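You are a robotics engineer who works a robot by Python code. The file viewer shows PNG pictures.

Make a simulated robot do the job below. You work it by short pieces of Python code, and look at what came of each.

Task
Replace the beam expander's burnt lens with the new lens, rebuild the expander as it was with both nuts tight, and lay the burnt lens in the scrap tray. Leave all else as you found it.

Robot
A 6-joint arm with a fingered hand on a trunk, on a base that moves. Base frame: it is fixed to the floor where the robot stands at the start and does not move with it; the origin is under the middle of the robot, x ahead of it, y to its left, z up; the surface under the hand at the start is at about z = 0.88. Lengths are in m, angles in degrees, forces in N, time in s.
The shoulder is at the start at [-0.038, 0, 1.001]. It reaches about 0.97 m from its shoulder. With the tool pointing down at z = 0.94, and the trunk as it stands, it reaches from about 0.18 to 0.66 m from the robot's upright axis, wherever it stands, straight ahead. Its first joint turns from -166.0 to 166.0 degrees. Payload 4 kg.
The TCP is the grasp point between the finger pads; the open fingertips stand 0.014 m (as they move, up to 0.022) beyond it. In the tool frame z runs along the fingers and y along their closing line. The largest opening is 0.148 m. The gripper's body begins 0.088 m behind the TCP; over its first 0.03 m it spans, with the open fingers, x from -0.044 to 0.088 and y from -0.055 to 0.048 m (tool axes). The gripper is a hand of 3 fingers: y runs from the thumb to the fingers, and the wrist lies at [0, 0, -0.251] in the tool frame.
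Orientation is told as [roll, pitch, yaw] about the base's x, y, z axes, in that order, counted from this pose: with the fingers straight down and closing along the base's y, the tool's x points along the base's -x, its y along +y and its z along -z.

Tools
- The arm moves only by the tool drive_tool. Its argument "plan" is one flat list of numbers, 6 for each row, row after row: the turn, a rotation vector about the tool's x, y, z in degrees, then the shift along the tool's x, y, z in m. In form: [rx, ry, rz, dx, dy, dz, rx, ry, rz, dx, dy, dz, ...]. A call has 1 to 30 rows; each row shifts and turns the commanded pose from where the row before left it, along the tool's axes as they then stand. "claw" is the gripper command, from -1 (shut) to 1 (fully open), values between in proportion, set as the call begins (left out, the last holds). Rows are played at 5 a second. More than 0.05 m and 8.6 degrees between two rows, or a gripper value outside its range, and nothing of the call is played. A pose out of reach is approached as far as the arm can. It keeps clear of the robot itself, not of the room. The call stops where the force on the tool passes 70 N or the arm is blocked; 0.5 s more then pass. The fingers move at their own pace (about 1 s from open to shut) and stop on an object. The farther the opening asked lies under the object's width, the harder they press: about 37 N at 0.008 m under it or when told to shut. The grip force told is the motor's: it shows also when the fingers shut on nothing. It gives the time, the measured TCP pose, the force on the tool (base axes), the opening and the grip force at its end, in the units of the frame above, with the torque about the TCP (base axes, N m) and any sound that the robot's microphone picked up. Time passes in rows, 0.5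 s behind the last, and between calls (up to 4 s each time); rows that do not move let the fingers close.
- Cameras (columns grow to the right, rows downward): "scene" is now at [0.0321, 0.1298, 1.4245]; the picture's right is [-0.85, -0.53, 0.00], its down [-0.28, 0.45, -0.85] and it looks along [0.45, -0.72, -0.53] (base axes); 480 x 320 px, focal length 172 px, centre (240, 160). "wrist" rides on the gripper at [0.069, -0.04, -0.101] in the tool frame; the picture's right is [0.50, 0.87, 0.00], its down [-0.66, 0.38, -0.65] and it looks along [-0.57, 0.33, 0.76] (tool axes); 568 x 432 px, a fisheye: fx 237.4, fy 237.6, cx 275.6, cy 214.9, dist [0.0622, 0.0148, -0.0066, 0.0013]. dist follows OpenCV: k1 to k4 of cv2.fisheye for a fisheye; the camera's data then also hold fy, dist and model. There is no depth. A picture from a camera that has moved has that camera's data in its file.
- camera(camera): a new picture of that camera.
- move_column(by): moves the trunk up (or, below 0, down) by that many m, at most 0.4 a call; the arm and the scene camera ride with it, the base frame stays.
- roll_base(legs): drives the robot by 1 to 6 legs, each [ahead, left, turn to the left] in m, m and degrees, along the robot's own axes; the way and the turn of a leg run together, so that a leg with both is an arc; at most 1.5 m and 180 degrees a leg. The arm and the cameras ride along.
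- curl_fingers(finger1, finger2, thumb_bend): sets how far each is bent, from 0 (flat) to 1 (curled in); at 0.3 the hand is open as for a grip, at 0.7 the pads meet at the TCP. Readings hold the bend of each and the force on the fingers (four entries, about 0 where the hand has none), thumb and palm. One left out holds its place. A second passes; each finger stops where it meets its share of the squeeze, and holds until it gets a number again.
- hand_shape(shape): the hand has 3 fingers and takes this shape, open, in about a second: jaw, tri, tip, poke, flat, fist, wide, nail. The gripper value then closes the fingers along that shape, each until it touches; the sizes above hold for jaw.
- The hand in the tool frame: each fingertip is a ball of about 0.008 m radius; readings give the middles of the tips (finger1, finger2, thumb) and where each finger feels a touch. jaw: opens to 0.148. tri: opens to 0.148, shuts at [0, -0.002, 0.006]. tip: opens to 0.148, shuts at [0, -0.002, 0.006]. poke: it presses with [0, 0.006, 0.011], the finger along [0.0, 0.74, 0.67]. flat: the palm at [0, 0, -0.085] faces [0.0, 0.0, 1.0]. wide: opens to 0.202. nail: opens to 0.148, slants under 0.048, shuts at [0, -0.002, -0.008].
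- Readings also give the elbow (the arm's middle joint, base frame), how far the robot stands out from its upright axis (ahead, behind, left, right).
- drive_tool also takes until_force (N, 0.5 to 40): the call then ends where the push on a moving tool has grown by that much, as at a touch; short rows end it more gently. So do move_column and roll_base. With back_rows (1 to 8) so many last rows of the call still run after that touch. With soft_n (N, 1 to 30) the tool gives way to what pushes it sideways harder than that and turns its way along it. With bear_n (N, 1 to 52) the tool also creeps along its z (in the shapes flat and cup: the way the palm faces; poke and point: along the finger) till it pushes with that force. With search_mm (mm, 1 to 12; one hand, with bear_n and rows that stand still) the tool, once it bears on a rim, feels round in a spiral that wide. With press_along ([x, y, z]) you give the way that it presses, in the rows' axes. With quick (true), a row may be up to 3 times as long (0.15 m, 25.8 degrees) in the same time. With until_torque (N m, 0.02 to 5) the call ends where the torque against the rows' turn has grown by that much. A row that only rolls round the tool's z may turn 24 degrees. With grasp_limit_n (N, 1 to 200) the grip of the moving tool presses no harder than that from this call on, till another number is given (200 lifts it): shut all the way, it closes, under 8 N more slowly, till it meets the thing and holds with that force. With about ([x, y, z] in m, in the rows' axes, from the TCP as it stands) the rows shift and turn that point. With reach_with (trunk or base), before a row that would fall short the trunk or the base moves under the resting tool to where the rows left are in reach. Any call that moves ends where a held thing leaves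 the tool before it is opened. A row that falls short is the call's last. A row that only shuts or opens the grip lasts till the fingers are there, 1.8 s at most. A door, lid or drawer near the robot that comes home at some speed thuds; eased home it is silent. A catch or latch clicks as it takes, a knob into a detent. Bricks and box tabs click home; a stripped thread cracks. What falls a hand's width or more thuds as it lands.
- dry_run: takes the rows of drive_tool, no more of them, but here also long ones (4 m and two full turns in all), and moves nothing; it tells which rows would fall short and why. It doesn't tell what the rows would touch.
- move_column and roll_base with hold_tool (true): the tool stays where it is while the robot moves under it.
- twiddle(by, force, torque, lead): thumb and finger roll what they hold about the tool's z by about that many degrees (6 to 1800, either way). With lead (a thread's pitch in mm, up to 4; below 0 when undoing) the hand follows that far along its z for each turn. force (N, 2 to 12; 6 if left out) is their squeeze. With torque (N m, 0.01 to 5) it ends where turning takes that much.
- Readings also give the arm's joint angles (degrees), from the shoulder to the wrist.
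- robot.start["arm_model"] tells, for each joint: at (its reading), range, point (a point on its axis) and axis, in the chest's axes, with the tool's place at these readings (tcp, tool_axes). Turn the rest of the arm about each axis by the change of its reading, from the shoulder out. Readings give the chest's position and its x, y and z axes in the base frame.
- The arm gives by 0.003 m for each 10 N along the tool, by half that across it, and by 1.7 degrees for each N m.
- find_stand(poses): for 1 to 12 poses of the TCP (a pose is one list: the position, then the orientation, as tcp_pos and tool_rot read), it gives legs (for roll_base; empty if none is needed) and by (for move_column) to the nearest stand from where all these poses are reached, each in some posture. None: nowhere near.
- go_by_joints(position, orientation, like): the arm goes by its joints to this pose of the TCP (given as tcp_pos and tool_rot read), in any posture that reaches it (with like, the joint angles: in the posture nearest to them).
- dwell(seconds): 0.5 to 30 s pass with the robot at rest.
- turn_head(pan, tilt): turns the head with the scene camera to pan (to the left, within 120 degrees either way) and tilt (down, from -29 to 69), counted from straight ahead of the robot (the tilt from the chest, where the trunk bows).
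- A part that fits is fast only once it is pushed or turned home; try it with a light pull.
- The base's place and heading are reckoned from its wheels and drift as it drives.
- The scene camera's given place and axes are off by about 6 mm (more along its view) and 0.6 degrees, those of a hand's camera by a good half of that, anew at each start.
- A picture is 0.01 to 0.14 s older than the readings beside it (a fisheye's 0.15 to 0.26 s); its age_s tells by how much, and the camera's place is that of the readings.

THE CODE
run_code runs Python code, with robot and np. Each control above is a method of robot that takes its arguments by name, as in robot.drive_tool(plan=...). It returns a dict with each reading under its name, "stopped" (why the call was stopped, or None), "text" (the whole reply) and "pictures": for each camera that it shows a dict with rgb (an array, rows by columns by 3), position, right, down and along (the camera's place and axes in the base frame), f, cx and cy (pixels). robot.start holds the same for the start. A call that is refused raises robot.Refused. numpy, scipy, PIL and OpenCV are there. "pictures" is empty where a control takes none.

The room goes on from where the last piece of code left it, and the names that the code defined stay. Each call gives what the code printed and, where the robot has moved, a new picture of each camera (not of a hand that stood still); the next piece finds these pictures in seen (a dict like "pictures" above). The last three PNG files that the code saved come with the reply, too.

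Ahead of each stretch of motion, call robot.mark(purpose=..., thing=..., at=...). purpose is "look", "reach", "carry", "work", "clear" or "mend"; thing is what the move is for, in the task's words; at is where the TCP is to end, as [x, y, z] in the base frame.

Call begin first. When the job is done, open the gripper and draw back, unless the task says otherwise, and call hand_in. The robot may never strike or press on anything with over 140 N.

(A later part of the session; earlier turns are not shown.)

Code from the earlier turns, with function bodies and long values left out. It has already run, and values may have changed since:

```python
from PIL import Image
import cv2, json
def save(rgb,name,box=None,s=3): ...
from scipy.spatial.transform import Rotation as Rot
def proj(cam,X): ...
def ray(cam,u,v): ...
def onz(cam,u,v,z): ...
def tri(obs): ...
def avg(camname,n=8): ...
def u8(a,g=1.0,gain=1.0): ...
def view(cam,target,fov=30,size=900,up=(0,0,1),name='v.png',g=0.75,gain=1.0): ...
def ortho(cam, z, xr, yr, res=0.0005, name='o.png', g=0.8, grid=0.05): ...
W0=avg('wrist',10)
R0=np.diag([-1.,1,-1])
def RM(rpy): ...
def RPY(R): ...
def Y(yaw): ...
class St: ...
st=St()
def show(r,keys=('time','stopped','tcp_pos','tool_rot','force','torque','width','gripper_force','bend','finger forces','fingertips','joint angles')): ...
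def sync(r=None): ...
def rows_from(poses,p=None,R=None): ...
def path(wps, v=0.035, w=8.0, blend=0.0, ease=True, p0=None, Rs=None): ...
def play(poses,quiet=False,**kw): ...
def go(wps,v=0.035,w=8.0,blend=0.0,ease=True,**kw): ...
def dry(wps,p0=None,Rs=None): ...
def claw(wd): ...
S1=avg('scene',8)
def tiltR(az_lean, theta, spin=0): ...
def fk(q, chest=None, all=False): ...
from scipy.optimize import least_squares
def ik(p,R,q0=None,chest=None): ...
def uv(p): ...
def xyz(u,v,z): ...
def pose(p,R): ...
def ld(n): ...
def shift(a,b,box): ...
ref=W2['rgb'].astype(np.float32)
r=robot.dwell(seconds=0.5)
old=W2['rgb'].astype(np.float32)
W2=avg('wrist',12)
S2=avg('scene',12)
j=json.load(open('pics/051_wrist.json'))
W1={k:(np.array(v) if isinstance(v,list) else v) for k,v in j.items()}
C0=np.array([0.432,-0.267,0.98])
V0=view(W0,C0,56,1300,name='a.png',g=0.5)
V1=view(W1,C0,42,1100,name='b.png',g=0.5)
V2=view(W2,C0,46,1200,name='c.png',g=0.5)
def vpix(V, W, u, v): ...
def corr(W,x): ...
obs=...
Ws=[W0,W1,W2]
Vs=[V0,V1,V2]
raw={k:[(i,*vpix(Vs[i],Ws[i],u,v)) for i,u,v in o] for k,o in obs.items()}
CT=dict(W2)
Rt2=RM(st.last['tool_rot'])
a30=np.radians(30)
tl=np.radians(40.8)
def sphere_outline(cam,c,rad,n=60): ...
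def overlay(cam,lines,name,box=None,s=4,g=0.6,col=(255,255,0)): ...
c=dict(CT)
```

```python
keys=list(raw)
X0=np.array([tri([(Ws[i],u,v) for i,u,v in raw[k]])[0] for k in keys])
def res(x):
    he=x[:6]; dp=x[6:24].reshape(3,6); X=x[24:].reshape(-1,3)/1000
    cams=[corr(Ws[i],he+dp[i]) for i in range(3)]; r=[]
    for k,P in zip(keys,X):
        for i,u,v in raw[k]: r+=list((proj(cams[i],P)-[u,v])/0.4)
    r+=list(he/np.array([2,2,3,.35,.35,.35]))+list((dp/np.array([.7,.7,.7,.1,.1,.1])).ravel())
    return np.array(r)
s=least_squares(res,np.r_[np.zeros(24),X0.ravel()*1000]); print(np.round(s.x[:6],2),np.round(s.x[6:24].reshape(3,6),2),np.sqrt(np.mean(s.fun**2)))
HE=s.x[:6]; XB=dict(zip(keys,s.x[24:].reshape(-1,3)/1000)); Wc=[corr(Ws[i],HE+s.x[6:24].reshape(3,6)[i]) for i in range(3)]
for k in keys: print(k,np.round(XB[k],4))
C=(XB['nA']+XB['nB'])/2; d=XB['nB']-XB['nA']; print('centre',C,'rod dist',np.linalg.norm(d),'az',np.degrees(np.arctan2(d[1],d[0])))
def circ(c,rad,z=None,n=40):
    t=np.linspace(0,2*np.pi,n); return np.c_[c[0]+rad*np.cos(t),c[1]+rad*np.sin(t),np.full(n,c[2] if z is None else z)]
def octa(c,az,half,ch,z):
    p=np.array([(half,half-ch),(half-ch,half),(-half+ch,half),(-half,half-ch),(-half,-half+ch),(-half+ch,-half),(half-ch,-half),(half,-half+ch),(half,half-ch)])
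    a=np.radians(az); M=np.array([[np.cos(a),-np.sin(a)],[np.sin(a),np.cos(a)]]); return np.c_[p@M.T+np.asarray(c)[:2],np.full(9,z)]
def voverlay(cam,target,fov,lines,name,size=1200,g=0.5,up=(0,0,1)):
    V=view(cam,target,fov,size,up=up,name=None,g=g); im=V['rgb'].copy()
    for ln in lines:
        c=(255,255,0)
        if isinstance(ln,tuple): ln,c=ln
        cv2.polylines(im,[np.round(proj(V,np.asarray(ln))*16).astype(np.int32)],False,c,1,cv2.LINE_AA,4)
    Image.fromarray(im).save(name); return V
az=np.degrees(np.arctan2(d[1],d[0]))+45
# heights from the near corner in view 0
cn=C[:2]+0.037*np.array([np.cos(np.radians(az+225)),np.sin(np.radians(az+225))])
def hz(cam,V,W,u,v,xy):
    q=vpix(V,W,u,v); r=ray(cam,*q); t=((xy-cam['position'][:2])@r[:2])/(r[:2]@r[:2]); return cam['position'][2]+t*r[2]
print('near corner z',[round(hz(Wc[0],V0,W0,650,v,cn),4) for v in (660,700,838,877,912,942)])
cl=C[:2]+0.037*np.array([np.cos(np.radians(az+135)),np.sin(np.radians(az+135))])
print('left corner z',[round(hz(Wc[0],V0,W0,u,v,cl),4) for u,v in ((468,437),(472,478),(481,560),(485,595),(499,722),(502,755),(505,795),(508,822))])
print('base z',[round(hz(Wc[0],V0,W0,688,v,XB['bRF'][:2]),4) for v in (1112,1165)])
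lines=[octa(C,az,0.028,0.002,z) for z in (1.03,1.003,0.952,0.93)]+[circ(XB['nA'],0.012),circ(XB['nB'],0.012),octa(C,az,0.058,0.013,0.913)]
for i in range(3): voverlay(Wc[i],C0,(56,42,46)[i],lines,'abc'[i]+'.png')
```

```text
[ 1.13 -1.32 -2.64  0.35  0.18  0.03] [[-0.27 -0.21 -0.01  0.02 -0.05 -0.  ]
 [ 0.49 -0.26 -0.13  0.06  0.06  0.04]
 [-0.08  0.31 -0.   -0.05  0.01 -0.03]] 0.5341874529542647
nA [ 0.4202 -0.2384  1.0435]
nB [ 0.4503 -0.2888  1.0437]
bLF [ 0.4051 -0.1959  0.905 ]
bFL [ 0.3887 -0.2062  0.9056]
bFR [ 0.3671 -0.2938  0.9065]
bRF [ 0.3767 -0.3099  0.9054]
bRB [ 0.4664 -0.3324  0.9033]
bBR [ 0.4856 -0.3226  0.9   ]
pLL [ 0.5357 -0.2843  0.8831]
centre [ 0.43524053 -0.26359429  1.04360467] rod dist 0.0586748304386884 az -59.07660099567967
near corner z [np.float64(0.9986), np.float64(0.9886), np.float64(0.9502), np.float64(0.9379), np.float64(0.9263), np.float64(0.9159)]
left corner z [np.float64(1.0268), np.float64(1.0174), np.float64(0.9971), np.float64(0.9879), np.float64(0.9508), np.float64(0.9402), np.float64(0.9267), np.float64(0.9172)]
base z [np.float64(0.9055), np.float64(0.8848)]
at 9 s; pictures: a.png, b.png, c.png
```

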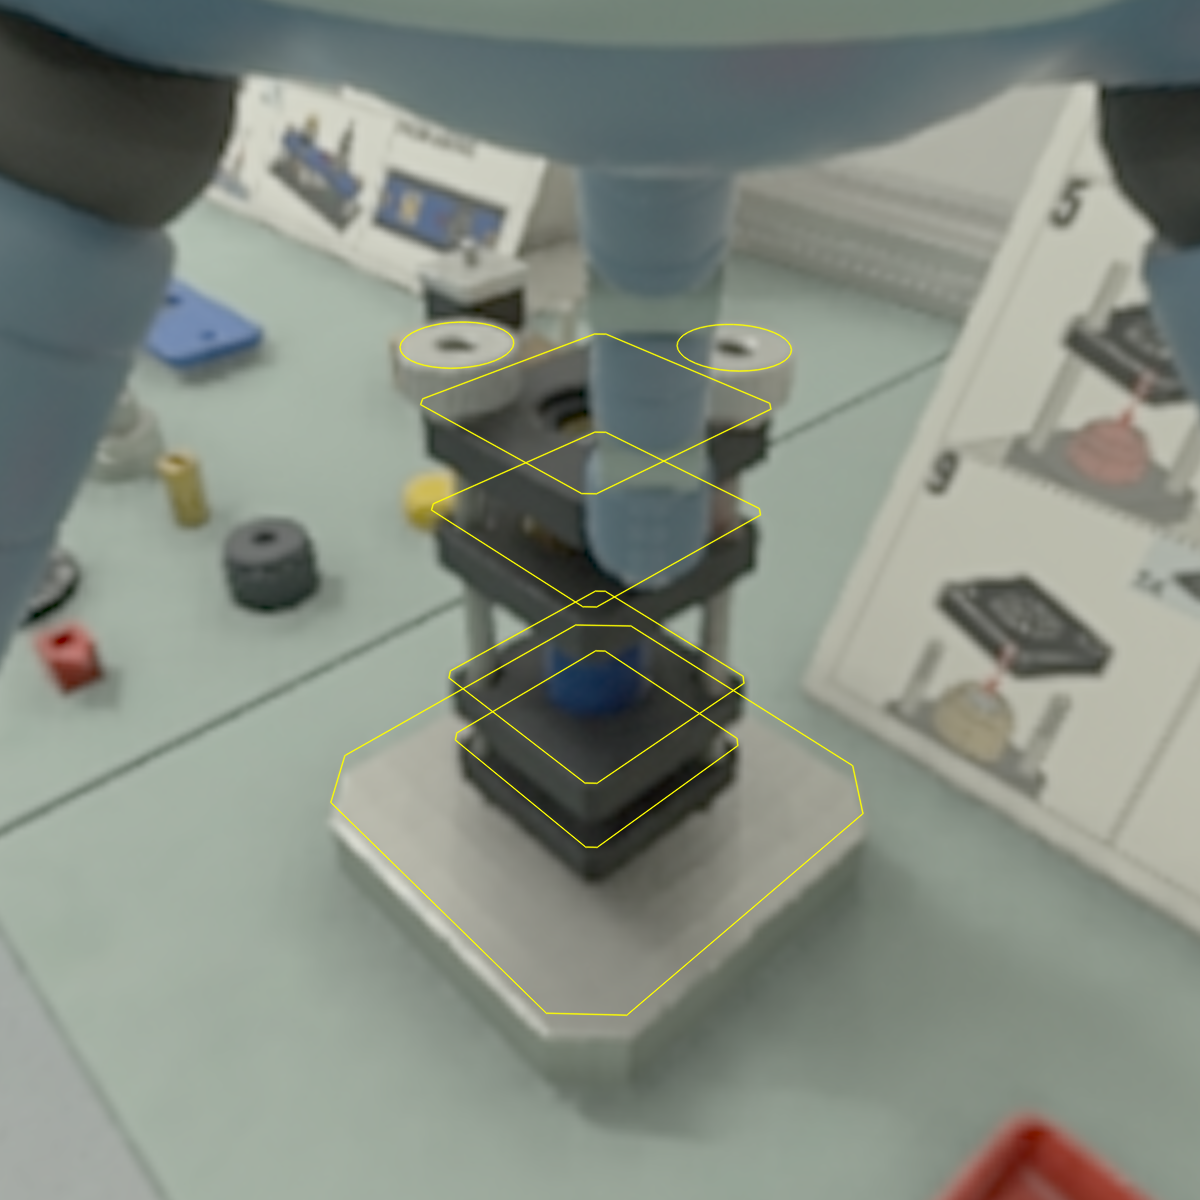

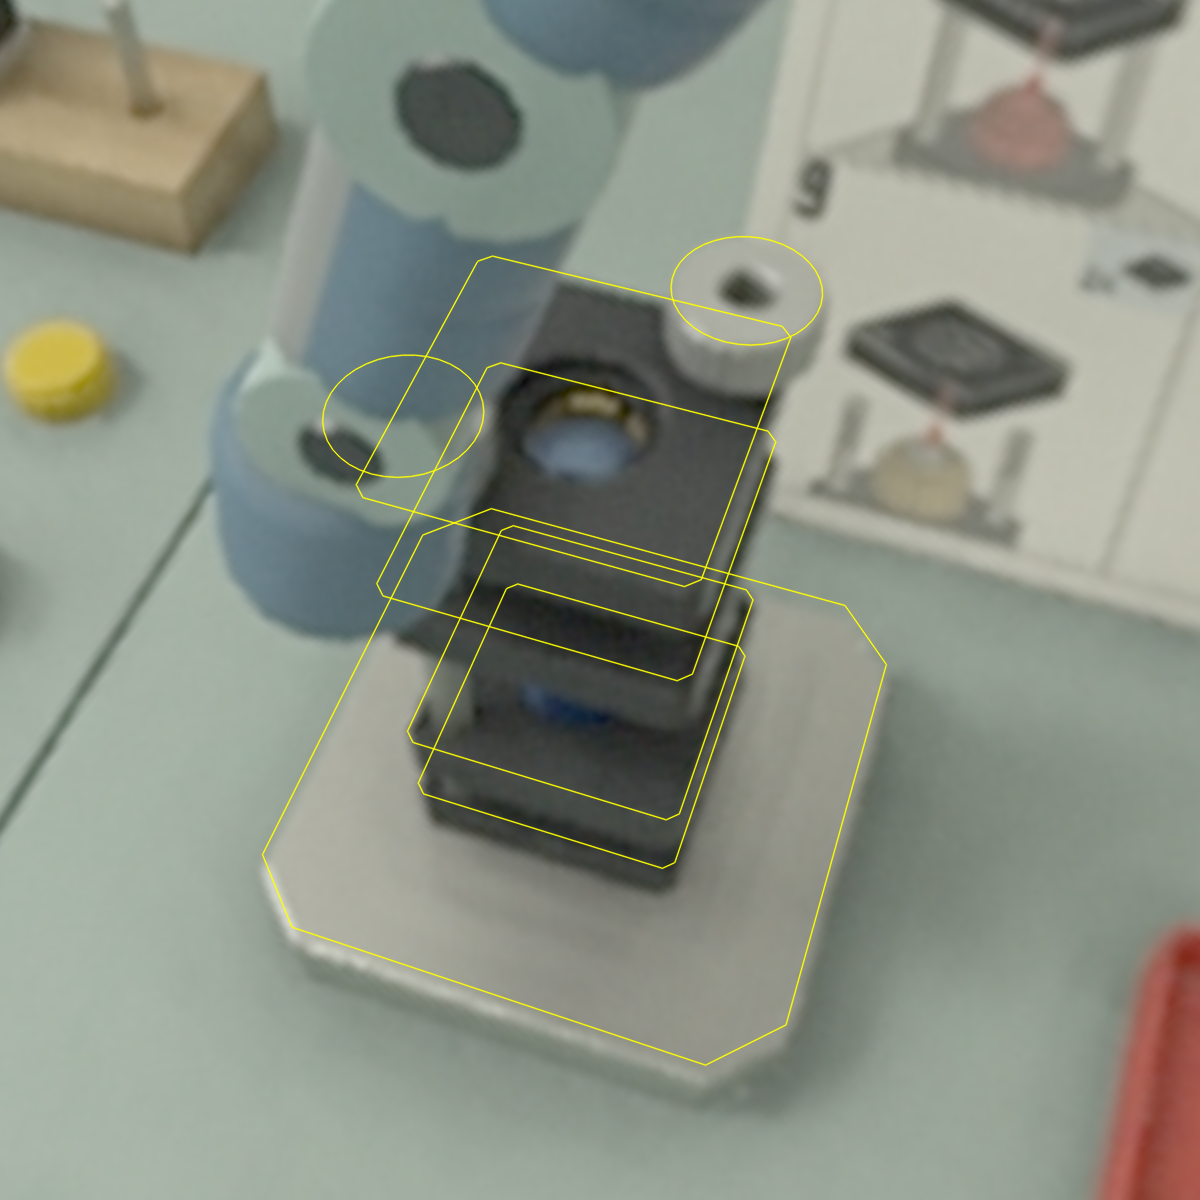

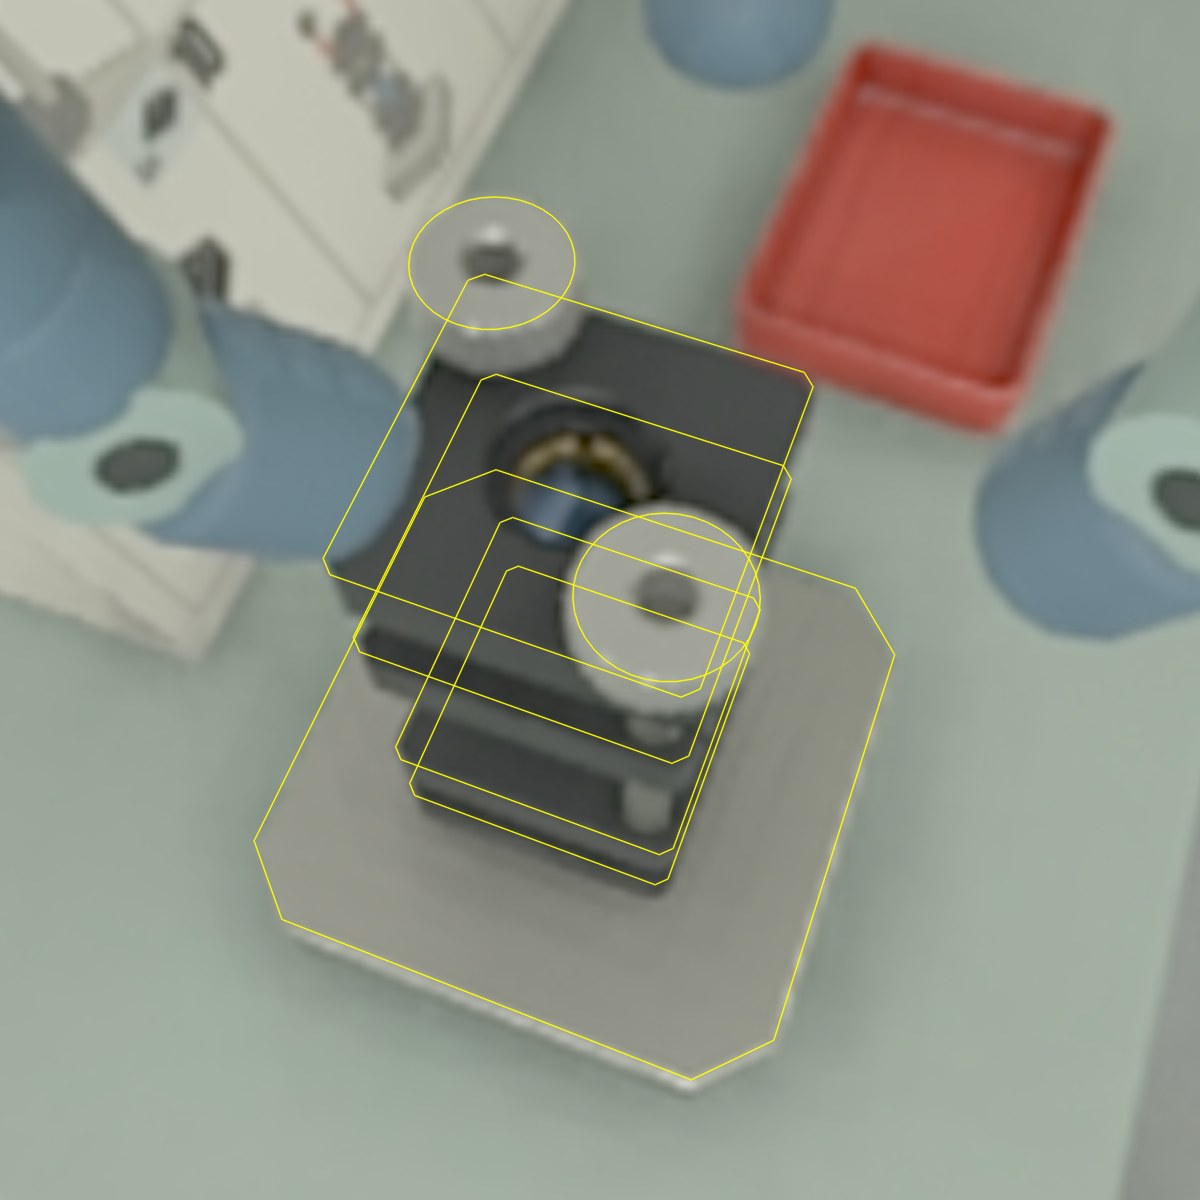

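```python
CTc=corr(CT,HE)
def pin(u,v,azf,off):
    e=np.array([np.cos(np.radians(azf)),np.sin(np.radians(azf)),0]); n=np.array([-e[1],e[0],0])
    if n@CTc['position']<0: n=-n
    r=ray(CTc,u,v); t=(off-n@CTc['position'])/(n@r); P=CTc['position']+t*r
    return np.round([P@e*1000,P[2]*1000],1)
def px(box,s,u,v): return (u+.5)/s-.5+box[0],(v+.5)/s-.5+box[1]
for off in (0.008,0.010,0.012):
    print('off',off)
    for nm,azf,pp in (('thumb open',270,[(119,376),(160,183)]),('f1 open',30,[(1243,379),(1197,181)])):
        print(nm,[pin(*px((80,100),3.5,*p),azf,off) for p in pp])
    for nm,azf,pp in (('thumb .54',270,[(162,390),(417,283)]),('f1 .54',30,[(1294,395),(1101,240)])):
        print(nm,[pin(*px((90,110),4,*p),azf,off) for p in pp])
print('silhouettes on the mid plane')
for nm,azf,pp in (('thumb open',270,[(128,910),(330,835),(30,455),(180,440),(30,380),(205,380),(90,190),(255,150),(190,85),(130,980),(372,965)]),('f1 open',30,[(1035,830),(1245,910),(1160,380),(1333,380),(1107,150),(1270,185),(1180,85),(990,965),(1232,985)])):
    print(nm,[pin(*px((80,100),3.5,*p),azf,0).tolist() for p in pp])
for nm,azf,pp in (('thumb .54',270,[(550,260),(480,186),(530,320),(345,270),(55,410),(245,510),(355,920),(85,975)]),('f1 .54',30,[(922,270),(1000,183),(990,335),(1170,220),(1395,400),(1200,480),(1120,925),(1365,970)])):
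    print(nm,[pin(*px((90,110),4,*p),azf,0).tolist() for p in pp])
# finger2 widths in W2
e=np.array([np.cos(np.radians(150)),np.sin(np.radians(150)),0])
for (ul,ur,v,R_) in ((681,798,590,0.040),(688,790,680,0.047),(686,792,780,0.055),(672,805,960,0.06)):
    a=ray(CTc,*px((90,110),4,ul,v)); b=ray(CTc,*px((90,110),4,ur,v)); m=(a+b)/2; t=(R_-e@CTc['position'])/(e@m)
    print('f2 width',round(np.linalg.norm(a-b)*t*1000,1),'z',round((CTc['position']+t*m)[2]*1000,1),'lateral',round(((CTc['position']+t*m)@np.array([-e[1],e[0],0]))*1000,1))
Rt=RM(st.last['tool_rot']); Pt=np.array(st.last['tcp_pos'])
voverlay(S2,Pt+[0,0,0.12],32,[circ(Pt,0.048,Pt[2]+0.088),circ(Pt,0.048,Pt[2]+0.136),circ(Pt,0.04,Pt[2]+0.18),circ(Pt,0.05,Pt[2]+0.251)],'a.png',1100,g=0.7)
view(S1,[0.33,-0.335,1.24],32,1000,name='b.png');
```

```text
off 0.008
thumb open [array([ 65.5, -47.6]), array([ 77.3, -17. ])]
f1 open [array([ 66.5, -48.7]), array([ 77.9, -17.4])]
thumb .54 [array([ 60.6, -44.6]), array([ 44.4, -15.9])]
f1 .54 [array([ 60.1, -45.1]), array([ 52.1, -12.8])]
off 0.01
thumb open [array([ 64.7, -49.3]), array([ 76.1, -19.6])]
f1 open [array([ 65.7, -50.4]), array([ 76.7, -20.1])]
thumb .54 [array([ 60. , -46.4]), array([ 44.3, -18.6])]
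f1 .54 [array([ 59.5, -46.9]), array([ 51.8, -15.7])]
off 0.012
thumb open [array([ 63.9, -51. ]), array([ 75. , -22.3])]
f1 open [array([ 64.9, -52.1]), array([ 75.6, -22.8])]
thumb .54 [array([ 59.4, -48.2]), array([ 44.1, -21.3])]
f1 .54 [array([ 58.9, -48.7]), array([ 51.4, -18.5])]
silhouettes on the mid plane
thumb open [[46.2, -89.9], [32.6, -79.3], [71.4, -54.6], [59.0, -45.5], [76.5, -46.2], [60.2, -36.3], [88.5, -13.9], [74.8, 11.1], [91.9, 21.3], [44.6, -94.9], [27.0, -89.0]]
f1 open [[34.5, -79.2], [48.5, -90.4], [61.7, -37.4], [77.6, -47.0], [75.7, 9.8], [89.7, -13.9], [93.5, 18.9], [28.8, -89.2], [46.0, -95.3]]
thumb .54 [[29.7, 12.4], [43.1, 23.0], [29.9, -2.7], [53.4, -8.6], [70.7, -45.0], [50.4, -47.0], [31.2, -79.3], [48.1, -88.8]]
f1 .54 [[30.1, 9.3], [45.0, 22.0], [35.9, -10.2], [62.0, -3.6], [70.3, -43.4], [50.4, -43.1], [32.6, -79.9], [48.0, -88.1]]
f2 width 19.4 z -1.4 lateral -0.9
f2 width 16.5 z -14.6 lateral -0.8
f2 width 16.9 z -28.6 lateral -0.8
f2 width 19.5 z -56.7 lateral -0.7
at 9 s; pictures: a.png, b.png
```

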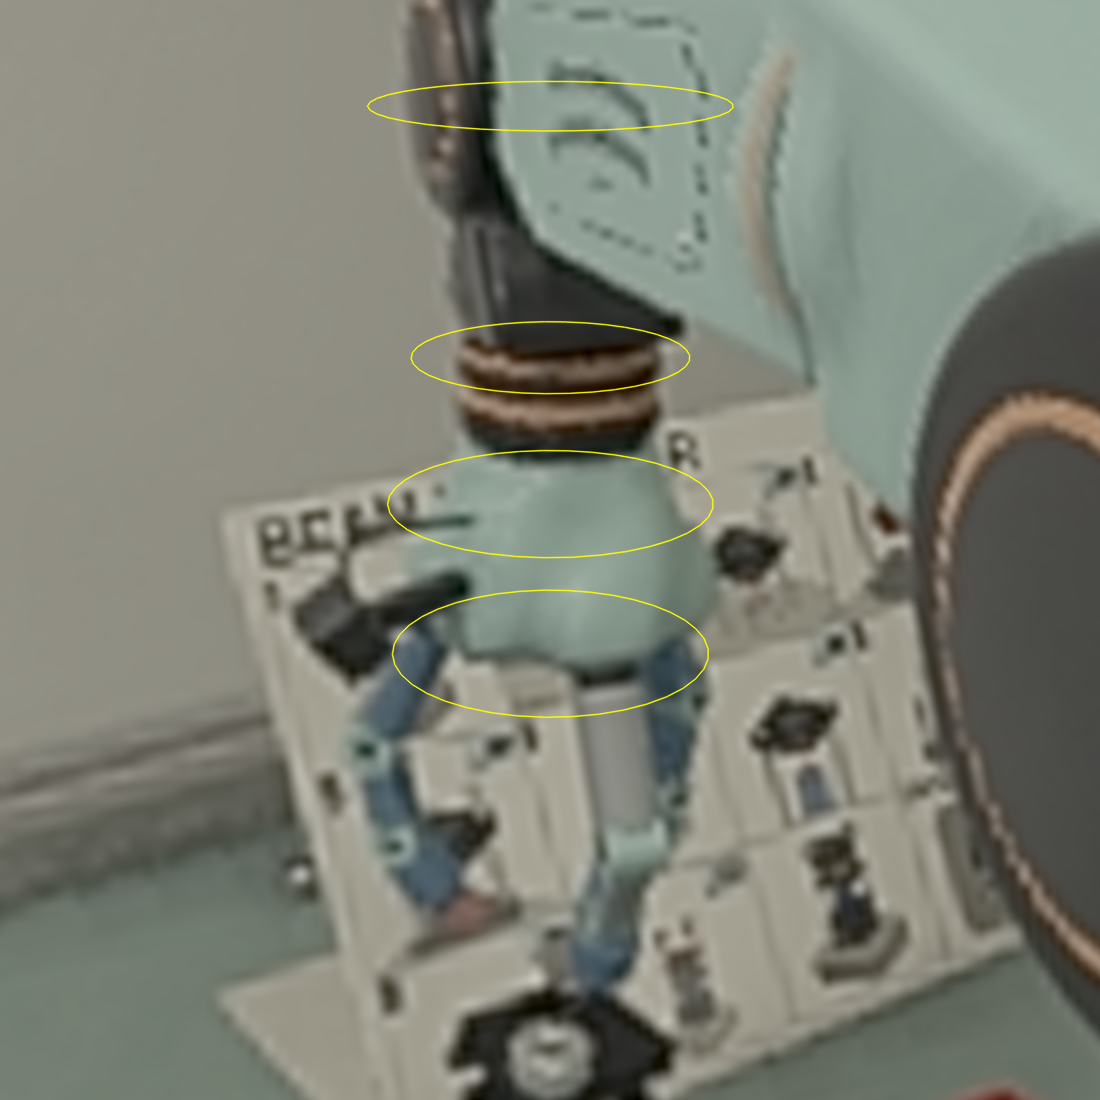

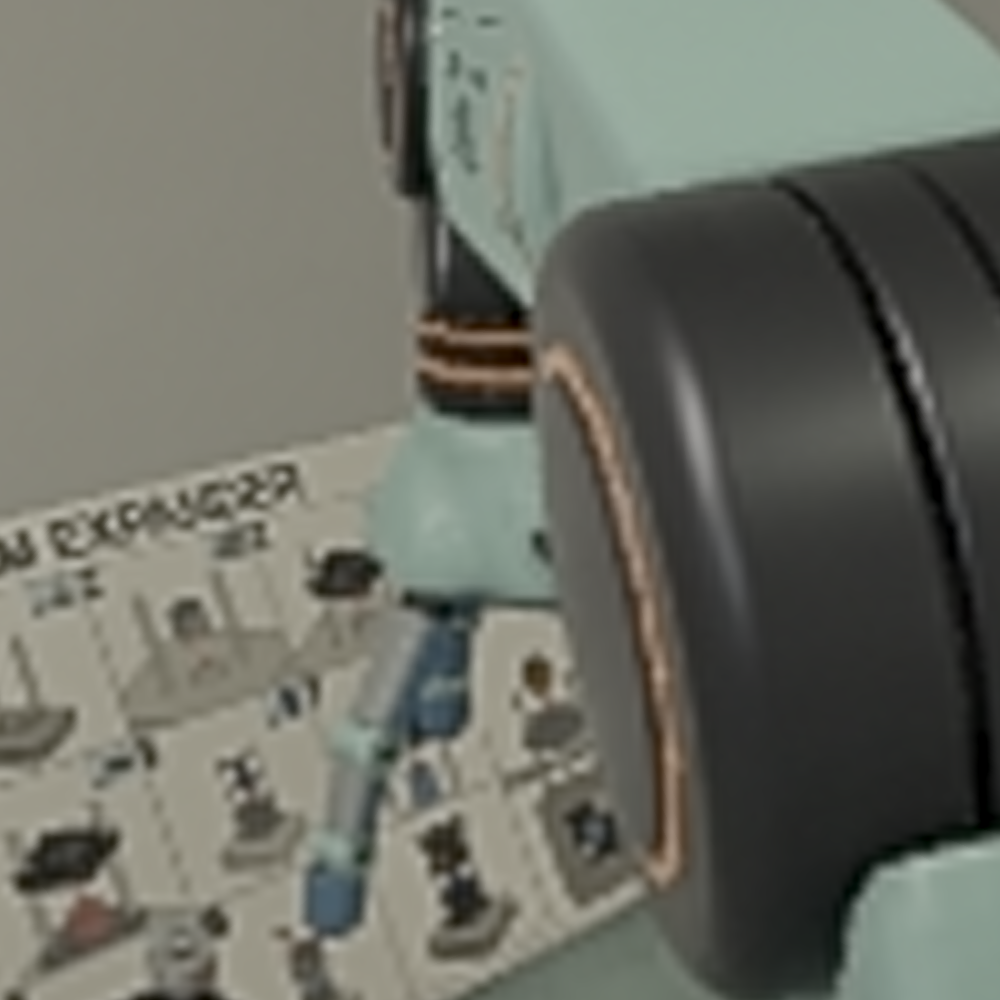

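```python
AZF={'f1':30.,'f2':150.,'th':270.}
def fpts(name,R_):
    Rs=[0.0,0.008,0.0385,0.082]
    k=(np.interp(R_,Rs,[.044,.047,.060,.066]),np.interp(R_,Rs,[-.040,-.041,-.046,-.0495]))
    d=(np.interp(R_,Rs,[.013,.020,.048,.077]),np.interp(R_,Rs,[-.016,-.016,-.0155,-.019]))
    e=np.array([np.cos(np.radians(AZF[name])),np.sin(np.radians(AZF[name])),0]); z=np.array([0,0,1.])
    return [e*.034-z*.094,e*k[0]+z*k[1],e*d[0]+z*d[1],e*R_+z*.006]
def hand_spheres(Rf):
    P=[];r=[];tag=[]
    for n,R_ in Rf.items():
        b,k,d,t=fpts(n,R_)
        for a,c,ra,rb,m in((b,k,.012,.011,8),(k,d,.010,.0095,6),(d,t,.0095,.008,6)):
            for s_ in np.linspace(0,1,m): P.append(a+(c-a)*s_); r.append(ra+(rb-ra)*s_); tag.append(n)
    for z in(-.091,-.105,-.12,-.136):
        for a in np.radians(np.arange(0,360,8)): P.append([.045*np.cos(a),.045*np.sin(a),z]); r.append(.003); tag.append('body')
    for rad in (0,.01,.02,.03,.038):
        for a in np.radians(np.arange(0,360,12)): P.append([rad*np.cos(a),rad*np.sin(a),-.091 if rad>.021 else -.088]); r.append(.003); tag.append('palm')
    for p in([.072,-.0415,-.106],[.055,-.032,-.112],[.078,-.045,-.115]): P.append(p); r.append(.018); tag.append('cam')
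    for z in np.arange(-.14,-.26,-.02): P.append([0,0,z]); r.append(.038); tag.append('wrist')
    return np.array(P),np.array(r),np.array(tag)
def pinch(a,b,D,Ra,lean,theta,low=True):
    # tips of a and b a distance D apart on a level line; returns tool rotation, pinch point in the tool frame, Rb
    Rb=(-Ra+np.sqrt(4*D*D-3*Ra*Ra))/2
    ta,tb=fpts(a,Ra)[3],fpts(b,Rb)[3]; m=(ta+tb)/2; l=(tb-ta)/np.linalg.norm(tb-ta); z=np.array([0,0,1.])
    n=np.cross(z,l)
    c=[k for k in AZF if k not in(a,b)][0]
    if n@(fpts(c,.05)[3]-m)<0: n=-n      # n: toward the third finger
    up=n if low else -n
    h=np.array([np.cos(np.radians(lean)),np.sin(np.radians(lean)),0]); t=np.radians(theta)
    zw=-h*np.sin(t)-np.array([0,0,1.])*np.cos(t); uw=-h*np.cos(t)+np.array([0,0,1.])*np.sin(t)
    Rm=np.c_[uw,np.cross(zw,uw),zw]@np.c_[up,np.cross(z,up),z].T
    return Rm,m,Rb
def rodclear(Pw,r,rods,top):
    o=[]
    for q in rods:
        dz=np.maximum(Pw[:,2]-top,0); dh=np.maximum(np.hypot(Pw[:,0]-q[0],Pw[:,1]-q[1])-.003,0)
        o.append(np.hypot(dz,dh)-r)
    return np.min(o,0)
# expander frame: x toward the back, y to the left; rods near-left and far-right
RODS=[(-.02075,.02075),(.02075,-.02075)]
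out=[]
for a,b in (('f1','f2'),('th','f2'),('th','f1')):
  c=[k for k in AZF if k not in(a,b)][0]
  for lean in range(90,300,10):
    for theta in range(20,60,5):
      for Ra in (.008,.014,.020,.026,.030):
        D=.0345; Rm,m,Rb=pinch(a,b,D,Ra,lean,theta); best=None
        for Rc in (.02,.04,.06,.082):
            w=[]
            for op in (0,.004):
                P,r,tg=hand_spheres({a:Ra+op,b:Rb+op,c:Rc}); Pw=(P-m)@Rm.T+[0,0,.9145]
                cl=rodclear(Pw,r,RODS,1.041); fl=(Pw[:,2]-r-.905); fl[[19,39]]=1
                w.append((cl.min(),tg[cl.argmin()],np.sort(fl)[1]))
            x=min(w)
            if best is None or x[0]>best[0]: best=(x[0],x[1],x[2],Rc)
        out.append((round(best[0]*1000,1),best[1],round(best[2]*1000,1),a,b,lean,theta,Ra,round(Rb,4),best[3]))
for th in range(20,60,5):
    o=sorted([x for x in out if x[6]==th],reverse=True)[:4]
    for x in o: print(x)
print('symmetric')
for x in sorted([x for x in out if x[7]==.02],reverse=True)[:12]: print(x)
```

```text
(np.float64(-3.3), np.str_('th'), np.float64(4.9), 'th', 'f2', 170, 20, 0.03, np.float64(0.0077), 0.04)
(np.float64(-3.3), np.str_('th'), np.float64(4.9), 'th', 'f1', 280, 20, 0.03, np.float64(0.0077), 0.04)
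(np.float64(-3.3), np.str_('th'), np.float64(4.9), 'th', 'f1', 100, 20, 0.03, np.float64(0.0077), 0.04)
(np.float64(-3.3), np.str_('f1'), np.float64(4.9), 'f1', 'f2', 280, 20, 0.03, np.float64(0.0077), 0.04)
(np.float64(-1.9), np.str_('palm'), np.float64(4.6), 'th', 'f2', 290, 25, 0.008, np.float64(0.0298), 0.04)
(np.float64(-1.9), np.str_('palm'), np.float64(4.6), 'th', 'f2', 110, 25, 0.008, np.float64(0.0298), 0.04)
(np.float64(-1.9), np.str_('palm'), np.float64(4.6), 'th', 'f1', 160, 25, 0.008, np.float64(0.0298), 0.04)
(np.float64(-1.9), np.str_('palm'), np.float64(4.6), 'f1', 'f2', 160, 25, 0.008, np.float64(0.0298), 0.04)
(np.float64(-2.0), np.str_('palm'), np.float64(3.9), 'th', 'f2', 160, 30, 0.014, np.float64(0.0253), 0.02)
(np.float64(-2.0), np.str_('palm'), np.float64(3.9), 'th', 'f1', 290, 30, 0.014, np.float64(0.0253), 0.02)
(np.float64(-2.0), np.str_('palm'), np.float64(3.9), 'th', 'f1', 110, 30, 0.014, np.float64(0.0253), 0.02)
(np.float64(-2.0), np.str_('palm'), np.float64(3.9), 'f1', 'f2', 290, 30, 0.014, np.float64(0.0253), 0.02)
(np.float64(-2.3), np.str_('palm'), np.float64(3.6), 'th', 'f2', 140, 35, 0.026, np.float64(0.0131), 0.02)
(np.float64(-2.3), np.str_('palm'), np.float64(3.6), 'th', 'f1', 130, 35, 0.026, np.float64(0.0131), 0.02)
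(np.float64(-2.3), np.str_('palm'), np.float64(3.6), 'f1', 'f2', 130, 35, 0.026, np.float64(0.0131), 0.02)
(np.float64(-2.5), np.str_('palm'), np.float64(4.1), 'th', 'f1', 120, 35, 0.03, np.float64(0.0077), 0.02)
(np.float64(1.0), np.str_('th'), np.float64(4.3), 'th', 'f1', 280, 40, 0.03, np.float64(0.0077), 0.06)
(np.float64(1.0), np.str_('th'), np.float64(4.3), 'th', 'f1', 100, 40, 0.03, np.float64(0.0077), 0.06)
(np.float64(0.8), np.str_('body'), np.float64(3.5), 'th', 'f2', 280, 40, 0.008, np.float64(0.0298), 0.06)
(np.float64(0.8), np.str_('body'), np.float64(3.5), 'th', 'f2', 100, 40, 0.008, np.float64(0.0298), 0.06)
(np.float64(4.7), np.str_('body'), np.float64(2.5), 'th', 'f2', 290, 45, 0.008, np.float64(0.0298), 0.06)
(np.float64(4.7), np.str_('body'), np.float64(2.5), 'th', 'f2', 110, 45, 0.008, np.float64(0.0298), 0.06)
(np.float64(4.7), np.str_('body'), np.float64(2.5), 'th', 'f1', 290, 45, 0.03, np.float64(0.0077), 0.06)
(np.float64(4.7), np.str_('body'), np.float64(2.5), 'th', 'f1', 110, 45, 0.03, np.float64(0.0077), 0.06)
(np.float64(9.8), np.str_('body'), np.float64(1.5), 'th', 'f1', 120, 50, 0.03, np.float64(0.0077), 0.06)
(np.float64(9.8), np.str_('body'), np.float64(1.5), 'f1', 'f2', 120, 50, 0.03, np.float64(0.0077), 0.06)
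(np.float64(9.7), np.str_('body'), np.float64(1.6), 'th', 'f2', 120, 50, 0.008, np.float64(0.0298), 0.06)
(np.float64(9.7), np.str_('body'), np.float64(1.5), 'th', 'f2', 150, 50, 0.03, np.float64(0.0077), 0.06)
(np.float64(14.3), np.str_('th'), np.float64(2.2), 'th', 'f2', 140, 55, 0.03, np.float64(0.0077), 0.06)
(np.float64(14.3), np.str_('th'), np.float64(-3.9), 'th', 'f1', 130, 55, 0.03, np.float64(0.0077), 0.06)
(np.float64(14.3), np.str_('f2'), np.float64(2.3), 'th', 'f2', 130, 55, 0.008, np.float64(0.0298), 0.06)
(np.float64(14.3), np.str_('f2'), np.float64(2.3), 'f1', 'f2', 140, 55, 0.008, np.float64(0.0298), 0.06)
symmetric
(np.float64(-1.5), np.str_('th'), np.float64(3.5), 'th', 'f2', 170, 45, 0.02, np.float64(0.0198), 0.02)
(np.float64(-1.5), np.str_('th'), np.float64(3.5), 'th', 'f1', 280, 45, 0.02, np.float64(0.0198), 0.02)
(np.float64(-1.5), np.str_('th'), np.float64(3.5), 'th', 'f1', 100, 45, 0.02, np.float64(0.0198), 0.02)
(np.float64(-1.5), np.str_('f2'), np.float64(3.5), 'th', 'f2', 280, 45, 0.02, np.float64(0.0198), 0.02)
(np.float64(-1.5), np.str_('f2'), np.float64(3.5), 'th', 'f2', 100, 45, 0.02, np.float64(0.0198), 0.02)
(np.float64(-1.5), np.str_('f2'), np.float64(3.5), 'f1', 'f2', 170, 45, 0.02, np.float64(0.0198), 0.02)
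(np.float64(-1.5), np.str_('f1'), np.float64(3.5), 'th', 'f1', 170, 45, 0.02, np.float64(0.0198), 0.02)
(np.float64(-1.5), np.str_('f1'), np.float64(3.5), 'f1', 'f2', 280, 45, 0.02, np.float64(0.0198), 0.02)
(np.float64(-1.5), np.str_('f1'), np.float64(3.5), 'f1', 'f2', 100, 45, 0.02, np.float64(0.0198), 0.02)
(np.float64(-1.8), np.str_('th'), np.float64(3.2), 'th', 'f2', 170, 50, 0.02, np.float64(0.0198), 0.02)
(np.float64(-1.8), np.str_('th'), np.float64(3.2), 'th', 'f1', 280, 50, 0.02, np.float64(0.0198), 0.02)
(np.float64(-1.8), np.str_('th'), np.float64(3.2), 'th', 'f1', 100, 50, 0.02, np.float64(0.0198), 0.02)
at 9 s; pictures: none, as the robot has not moved
```

```python
def leanR(psi,lean,theta):
    ax=np.array([-np.sin(np.radians(lean)),np.cos(np.radians(lean)),0])
    return Rot.from_rotvec(ax*np.radians(theta)).as_matrix()@Y(psi)
HW=0.028
res_=[]
for zc,nm in ((.921,'p1'),(.947,'p2')):
  res_=[]
  for psi,lean in ((-180,180),(-90,90),(-270,270),(-180,0),(-90,270)):
    for theta in (0,4,8,12,16,20,24,28):
      for s_ in (-.008,-.004,0,.004,.008,.011,.014,.017):
        for Rf in (.0105,.014,.02):
            if s_+.866*Rf*np.cos(np.radians(theta))>.0245 or 1.732*Rf*np.sin(np.radians(theta))>.008: continue
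            Rt_=2*(HW+.008)-.5*Rf; Rm=leanR(psi,lean,theta); m=np.array([0,(.5*Rf-Rt_)/2,.006]); h=np.array([np.cos(np.radians(lean)),np.sin(np.radians(lean)),0])
            w=[]
            for op in (0,1):
                P,r,tg=hand_spheres({'f1':Rf+op*.005,'f2':Rf+op*.005,'th':Rt_+op*.004}); Pw=(P-m)@Rm.T+h*s_+[0,0,zc]
                cl=rodclear(Pw,r,RODS,1.040); w.append((cl.min(),tg[cl.argmin()]))
            x=min(w); res_.append((round(float(x[0])*1000,1),str(x[1]),psi,lean,theta,s_,Rf))
  print(nm)
  for th in (0,4,8,12,16,20,24,28):
    print(sorted([x for x in res_ if x[4]==th],reverse=True)[:3])
def chest_at(u,v,hd):
    Rz=Rot.from_euler('z',hd,degrees=True).as_matrix()
    return (xyz(u,v,0)+Rz@np.array([-0.0627,-0.003,1.0066]),Rz@np.array(robot.start['chest axes']).T)
RB=Rot.from_euler('z',-14.6,degrees=True).as_matrix()
for stand in ((0.125,0.0,-14.6),(0.125,0.06,-14.6)):
  ch=chest_at(*stand); print('stand',stand)
  def chk(nm,pb,Rm,m=np.zeros(3),q6=0):
    Rw=RB@Rm; p=xyz(*pb)-Rw@m; q,e=ik(p,Rw,[20,10,0,90,0,70,q6],ch); pts=fk(q,ch,True)[2]
    print(' ',nm,np.round(q),'err',round(e,1),'elbow',uv(pts[2]),'wrist',uv(pts[4]))
  chk('nut',(.465,-.128,1.045),Y(-110))
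  for a,b,Ra,lean,th,q6 in (('th','f2',.008,120,50,100),('th','f2',.03,140,52,100),('f1','f2',.03,120,50,-120)):
    Rm,m,Rb=pinch(a,b,.0345,Ra,lean,th)
    chk('seat '+a+b+str(lean),(.485,-.149,.9145),Rm,m,q6); chk('  above',(.485,-.149,1.06),Rm,m,q6); chk('  fetch',(.849,-.223,.892),Rm,m,q6); chk('  tray',(.465,-.335,.897),Rm,m,q6)
  chk('p1 l180',(.485,-.18,.921),leanR(-180,180,22),q6=70); chk('p1 l90',(.517,-.149,.921),leanR(-90,90,22))
```

```text
p1
[(-2.5, 'wrist', -90, 270, 0, -0.004, 0.014), (-2.5, 'wrist', -90, 90, 0, 0.004, 0.014), (-2.5, 'wrist', -180, 180, 0, 0.004, 0.014)]
[(-1.3, 'wrist', -90, 90, 4, -0.004, 0.014), (-1.3, 'wrist', -180, 180, 4, -0.004, 0.014), (-1.3, 'wrist', -270, 270, 4, -0.004, 0.014)]
[(-2.2, 'palm', -90, 90, 8, -0.004, 0.0105), (-2.2, 'palm', -180, 180, 8, -0.004, 0.0105), (-2.2, 'palm', -270, 270, 8, -0.004, 0.0105)]
[(-2.0, 'palm', -90, 90, 12, -0.008, 0.0105), (-2.0, 'palm', -180, 180, 12, -0.008, 0.0105), (-2.0, 'palm', -270, 270, 12, -0.008, 0.0105)]
[(-1.9, 'th', -90, 90, 16, 0.014, 0.0105), (-1.9, 'th', -180, 180, 16, 0.014, 0.0105), (-1.9, 'th', -270, 270, 16, 0.014, 0.0105)]
[(2.1, 'th', -90, 90, 20, 0.014, 0.0105), (2.1, 'th', -180, 180, 20, 0.014, 0.0105), (2.1, 'th', -270, 270, 20, 0.014, 0.0105)]
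[(3.1, 'th', -90, 90, 24, 0.014, 0.0105), (3.1, 'th', -180, 180, 24, 0.014, 0.0105), (3.1, 'th', -270, 270, 24, 0.014, 0.0105)]
[]
p2
[(0.9, 'palm', -90, 270, 0, -0.004, 0.0105), (0.9, 'palm', -90, 90, 0, 0.004, 0.0105), (0.9, 'palm', -180, 180, 0, 0.004, 0.0105)]
[(1.2, 'th', -90, 90, 4, 0, 0.0105), (1.2, 'th', -180, 180, 4, 0, 0.0105), (1.2, 'th', -270, 270, 4, 0, 0.0105)]
[(2.6, 'palm', -90, 90, 8, -0.008, 0.0105), (2.6, 'palm', -180, 180, 8, -0.008, 0.0105), (2.6, 'palm', -270, 270, 8, -0.008, 0.0105)]
[(-0.6, 'palm', -90, 270, 12, 0.014, 0.0105), (-0.6, 'palm', -180, 0, 12, 0.014, 0.0105), (-1.4, 'palm', -90, 270, 12, 0, 0.02)]
[(-0.8, 'palm', -90, 270, 16, 0.008, 0.014), (-0.8, 'palm', -180, 0, 16, 0.008, 0.014), (-0.9, 'palm', -90, 270, 16, 0.014, 0.0105)]
[(2.7, 'palm', -90, 270, 20, 0.014, 0.0105), (2.7, 'palm', -180, 0, 20, 0.014, 0.0105), (2.1, 'th', -90, 90, 20, 0.014, 0.0105)]
[(4.3, 'f2', -90, 270, 24, 0.014, 0.0105), (4.3, 'f1', -180, 0, 24, 0.014, 0.0105), (4.1, 'palm', -90, 270, 24, 0.011, 0.0105)]
[]
stand (0.125, 0.0, -14.6)
  nut [ 22.  -8.   0. 107.   4.  71.  -3.] err 0.0 elbow [0.152 0.003 1.372] wrist [ 0.465 -0.128  1.296]
  seat thf2120 [ -4.  -2.   0. 138. -80.  44. 172.] err 10.5 elbow [ 1.880e-01 -1.000e-03  1.364e+00] wrist [0.409 0.02  1.096]
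    above [ -6. -18.   0. 128. -62.  54. 145.] err 0.0 elbow [ 0.086 -0.011  1.377] wrist [0.399 0.024 1.23 ]
    fetch [  4.  48.   0.  54. -55.  49. 129.] err 0.0 elbow [ 0.431 -0.025  1.162] wrist [ 0.763 -0.05   1.062]
    tray [  30.    4.    0.  133. -104.   20.  172.] err 18.0 elbow [ 0.22  -0.035  1.353] wrist [ 0.4   -0.167  1.087]
  seat thf2140 [ 14. -14.   0. 143. -73.  13. 172.] err 43.5 elbow [0.116 0.01  1.376] wrist [ 0.354 -0.062  1.134]
    above [  8. -29.   0. 139. -64.  26. 163.] err 0.0 elbow [0.013 0.019 1.368] wrist [ 0.325 -0.031  1.223]
    fetch [ 10.  37.   0.  78. -73.  23. 172.] err 0.0 elbow [ 0.391 -0.047  1.224] wrist [ 0.689 -0.105  1.055]
    tray [ 47.   5.   0. 142. -21. -29. 100.] err 0.0 elbow [ 0.212 -0.056  1.353] wrist [ 0.305 -0.217  1.06 ]
  seat f1f2120 [ -5.  -1.   0. 140. -87.  45. -60.] err 0.0 elbow [ 0.193 -0.     1.363] wrist [0.399 0.024 1.084]
    above [ -6. -18.   0. 128. -62.  54. -96.] err 0.0 elbow [ 0.086 -0.011  1.377] wrist [0.399 0.024 1.229]
    fetch [   4.   48.    0.   54.  -55.   49. -111.] err 0.0 elbow [ 0.431 -0.025  1.162] wrist [ 0.763 -0.05   1.061]
    tray [  31.    5.    0.  137. -130.   24.  -42.] err 0.0 elbow [ 0.223 -0.038  1.352] wrist [ 0.379 -0.162  1.066]
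  p1 l180 [ 34.  -4.   0. 129.  36.  31.  29.] err 0.0 elbow [ 0.176 -0.01   1.367] wrist [ 0.391 -0.18   1.153]
  p1 l90 [  8.   5.   0. 114. -27.  50.  10.] err 0.0 elbow [ 0.233 -0.012  1.349] wrist [ 0.517 -0.055  1.153]
stand (0.125, 0.06, -14.6)
  nut [ 31.  -4.   0. 102.   6.  72. -12.] err 0.0 elbow [0.176 0.051 1.367] wrist [ 0.465 -0.128  1.296]
  seat thf2120 [  7.  -2.   0. 138. -88.  36. 172.] err 9.0 elbow [0.19  0.054 1.364] wrist [0.408 0.021 1.095]
    above [  7. -18.   0. 128. -62.  42. 137.] err 0.0 elbow [0.087 0.067 1.377] wrist [0.399 0.024 1.23 ]
    fetch [  9.  49.   0.  51. -53.  46. 123.] err 0.0 elbow [0.432 0.007 1.153] wrist [ 0.763 -0.05   1.062]
    tray [ 39.   9.   0. 131.  36. -20.  27.] err 0.0 elbow [ 0.237 -0.005  1.342] wrist [ 0.379 -0.162  1.067]
  seat thf2140 [ 22.  -7.   0. 147.  36. -21.  61.] err 11.3 elbow [0.16  0.059 1.371] wrist [ 0.34  -0.034  1.089]
    above [ 25. -26.   0. 137. -47.  12. 139.] err 0.0 elbow [0.045 0.113 1.37 ] wrist [ 0.325 -0.031  1.223]
    fetch [ 16.  39.   0.  74. -66.  19. 162.] err 0.0 elbow [ 0.393 -0.014  1.214] wrist [ 0.689 -0.105  1.055]
    tray [ 54.  11.   0. 134. -35. -29. 109.] err 0.0 elbow [ 0.224 -0.03   1.342] wrist [ 0.305 -0.217  1.06 ]
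  seat f1f2120 [  7.  -1.   0. 140. -96.  37. -60.] err 0.0 elbow [0.194 0.054 1.363] wrist [0.399 0.024 1.084]
    above [   7.  -18.    0.  128.  -62.   42. -104.] err 0.0 elbow [0.087 0.067 1.377] wrist [0.399 0.024 1.229]
    fetch [   9.   49.    0.   51.  -53.   46. -117.] err 0.0 elbow [0.432 0.007 1.153] wrist [ 0.763 -0.05   1.061]
    tray [  39.    9.    0.  131. -144.   20.  -34.] err 0.0 elbow [ 0.237 -0.005  1.342] wrist [ 0.379 -0.162  1.066]
  p1 l180 [ 42.   2.   0. 123.  39.  36.  20.] err 0.0 elbow [0.2   0.025 1.36 ] wrist [ 0.391 -0.18   1.153]
  p1 l90 [ 16.   7.   0. 112. -25.  47.   1.] err 0.0 elbow [0.241 0.034 1.345] wrist [ 0.517 -0.055  1.153]
at 9 s; pictures: none, as the robot has not moved
```

```python
robot.mark(purpose='reach',thing='first nut of the beam expander',at=[0.418,-0.241,1.105])
r=robot.roll_base(legs=[[0.106,-0.026,-14.6]],hold_tool=True); st.last=r; print(r['text'])
r=robot.dwell(seconds=0.5); st.last=r; sync(r); show(r)
W3=avg('wrist',12); S3=avg('scene',20)
V3=view(W3,C0,46,1200,name='a.png',g=0.5)
VS=view(S3,[0.765,-0.43,0.89],14,800,name='b.png',g=0.7)
```

```text
time: 11.9
tcp_pos: [0.4173, -0.2442, 1.1056]
tool_rot: [-0.1, 0.1, -120.4]
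force: [0.4, 0.8, 0.1]
torque: [0.02, 0.04, 0.0]
width: 0.0594
gripper_force: 0.1
shape: jaw
bend: [0.54, 0.54, 0.54]
finger forces: [0.0, 0.0, 0.0, 0.1, 0.0, 0.0]
fingertips: [[0.0334, 0.0191, 0.0059], [-0.0324, 0.0191, 0.0058], [-0.0002, -0.0385, 0.006]]
joint angles: [20.0, -6.5, 0.0, 94.7, 3.9, 81.3, -4.7]
elbow: [0.1311, -0.0468, 1.3725]
trunk travel left (down, up): [-0.15, 0.167]
robot x, y, heading: [0.0994, -0.0428, -14.7]
stands out: [0.417, 0.316, 0.366, 0.26]
chest position: [0.0357, -0.0242, 1.0076]
chest axes: [[0.9476, -0.252, -0.1961], [0.257, 0.9664, 0.0], [0.1895, -0.0504, 0.9806]]
head pan, tilt: [-30.0, 30.1]
time=12.4 | stopped=None | tcp_pos=[0.4173, -0.2443, 1.1057] | tool_rot=[-0.1, 0.1, -120.4] | force=[-0.3, 0.2, 0.0] | torque=[0.0, 0.01, -0.01] | width=0.0594 | gripper_force=0.1 | bend=[0.54, 0.54, 0.54] | finger forces=[0.1, 0.0, 0.0, 0.0, 0.0, 0.0] | fingertips=[[0.0334, 0.0191, 0.0059], [-0.0324, 0.0191, 0.0058], [-0.0002, -0.0385, 0.006]] | joint angles=[20.0, -6.5, 0.0, 94.7, 3.9, 81.3, -4.8]
   >> ['mean force: [-0.24, -0.18, -0.03]']
at 12 s; pictures: scene, wrist, a.png, b.png
```

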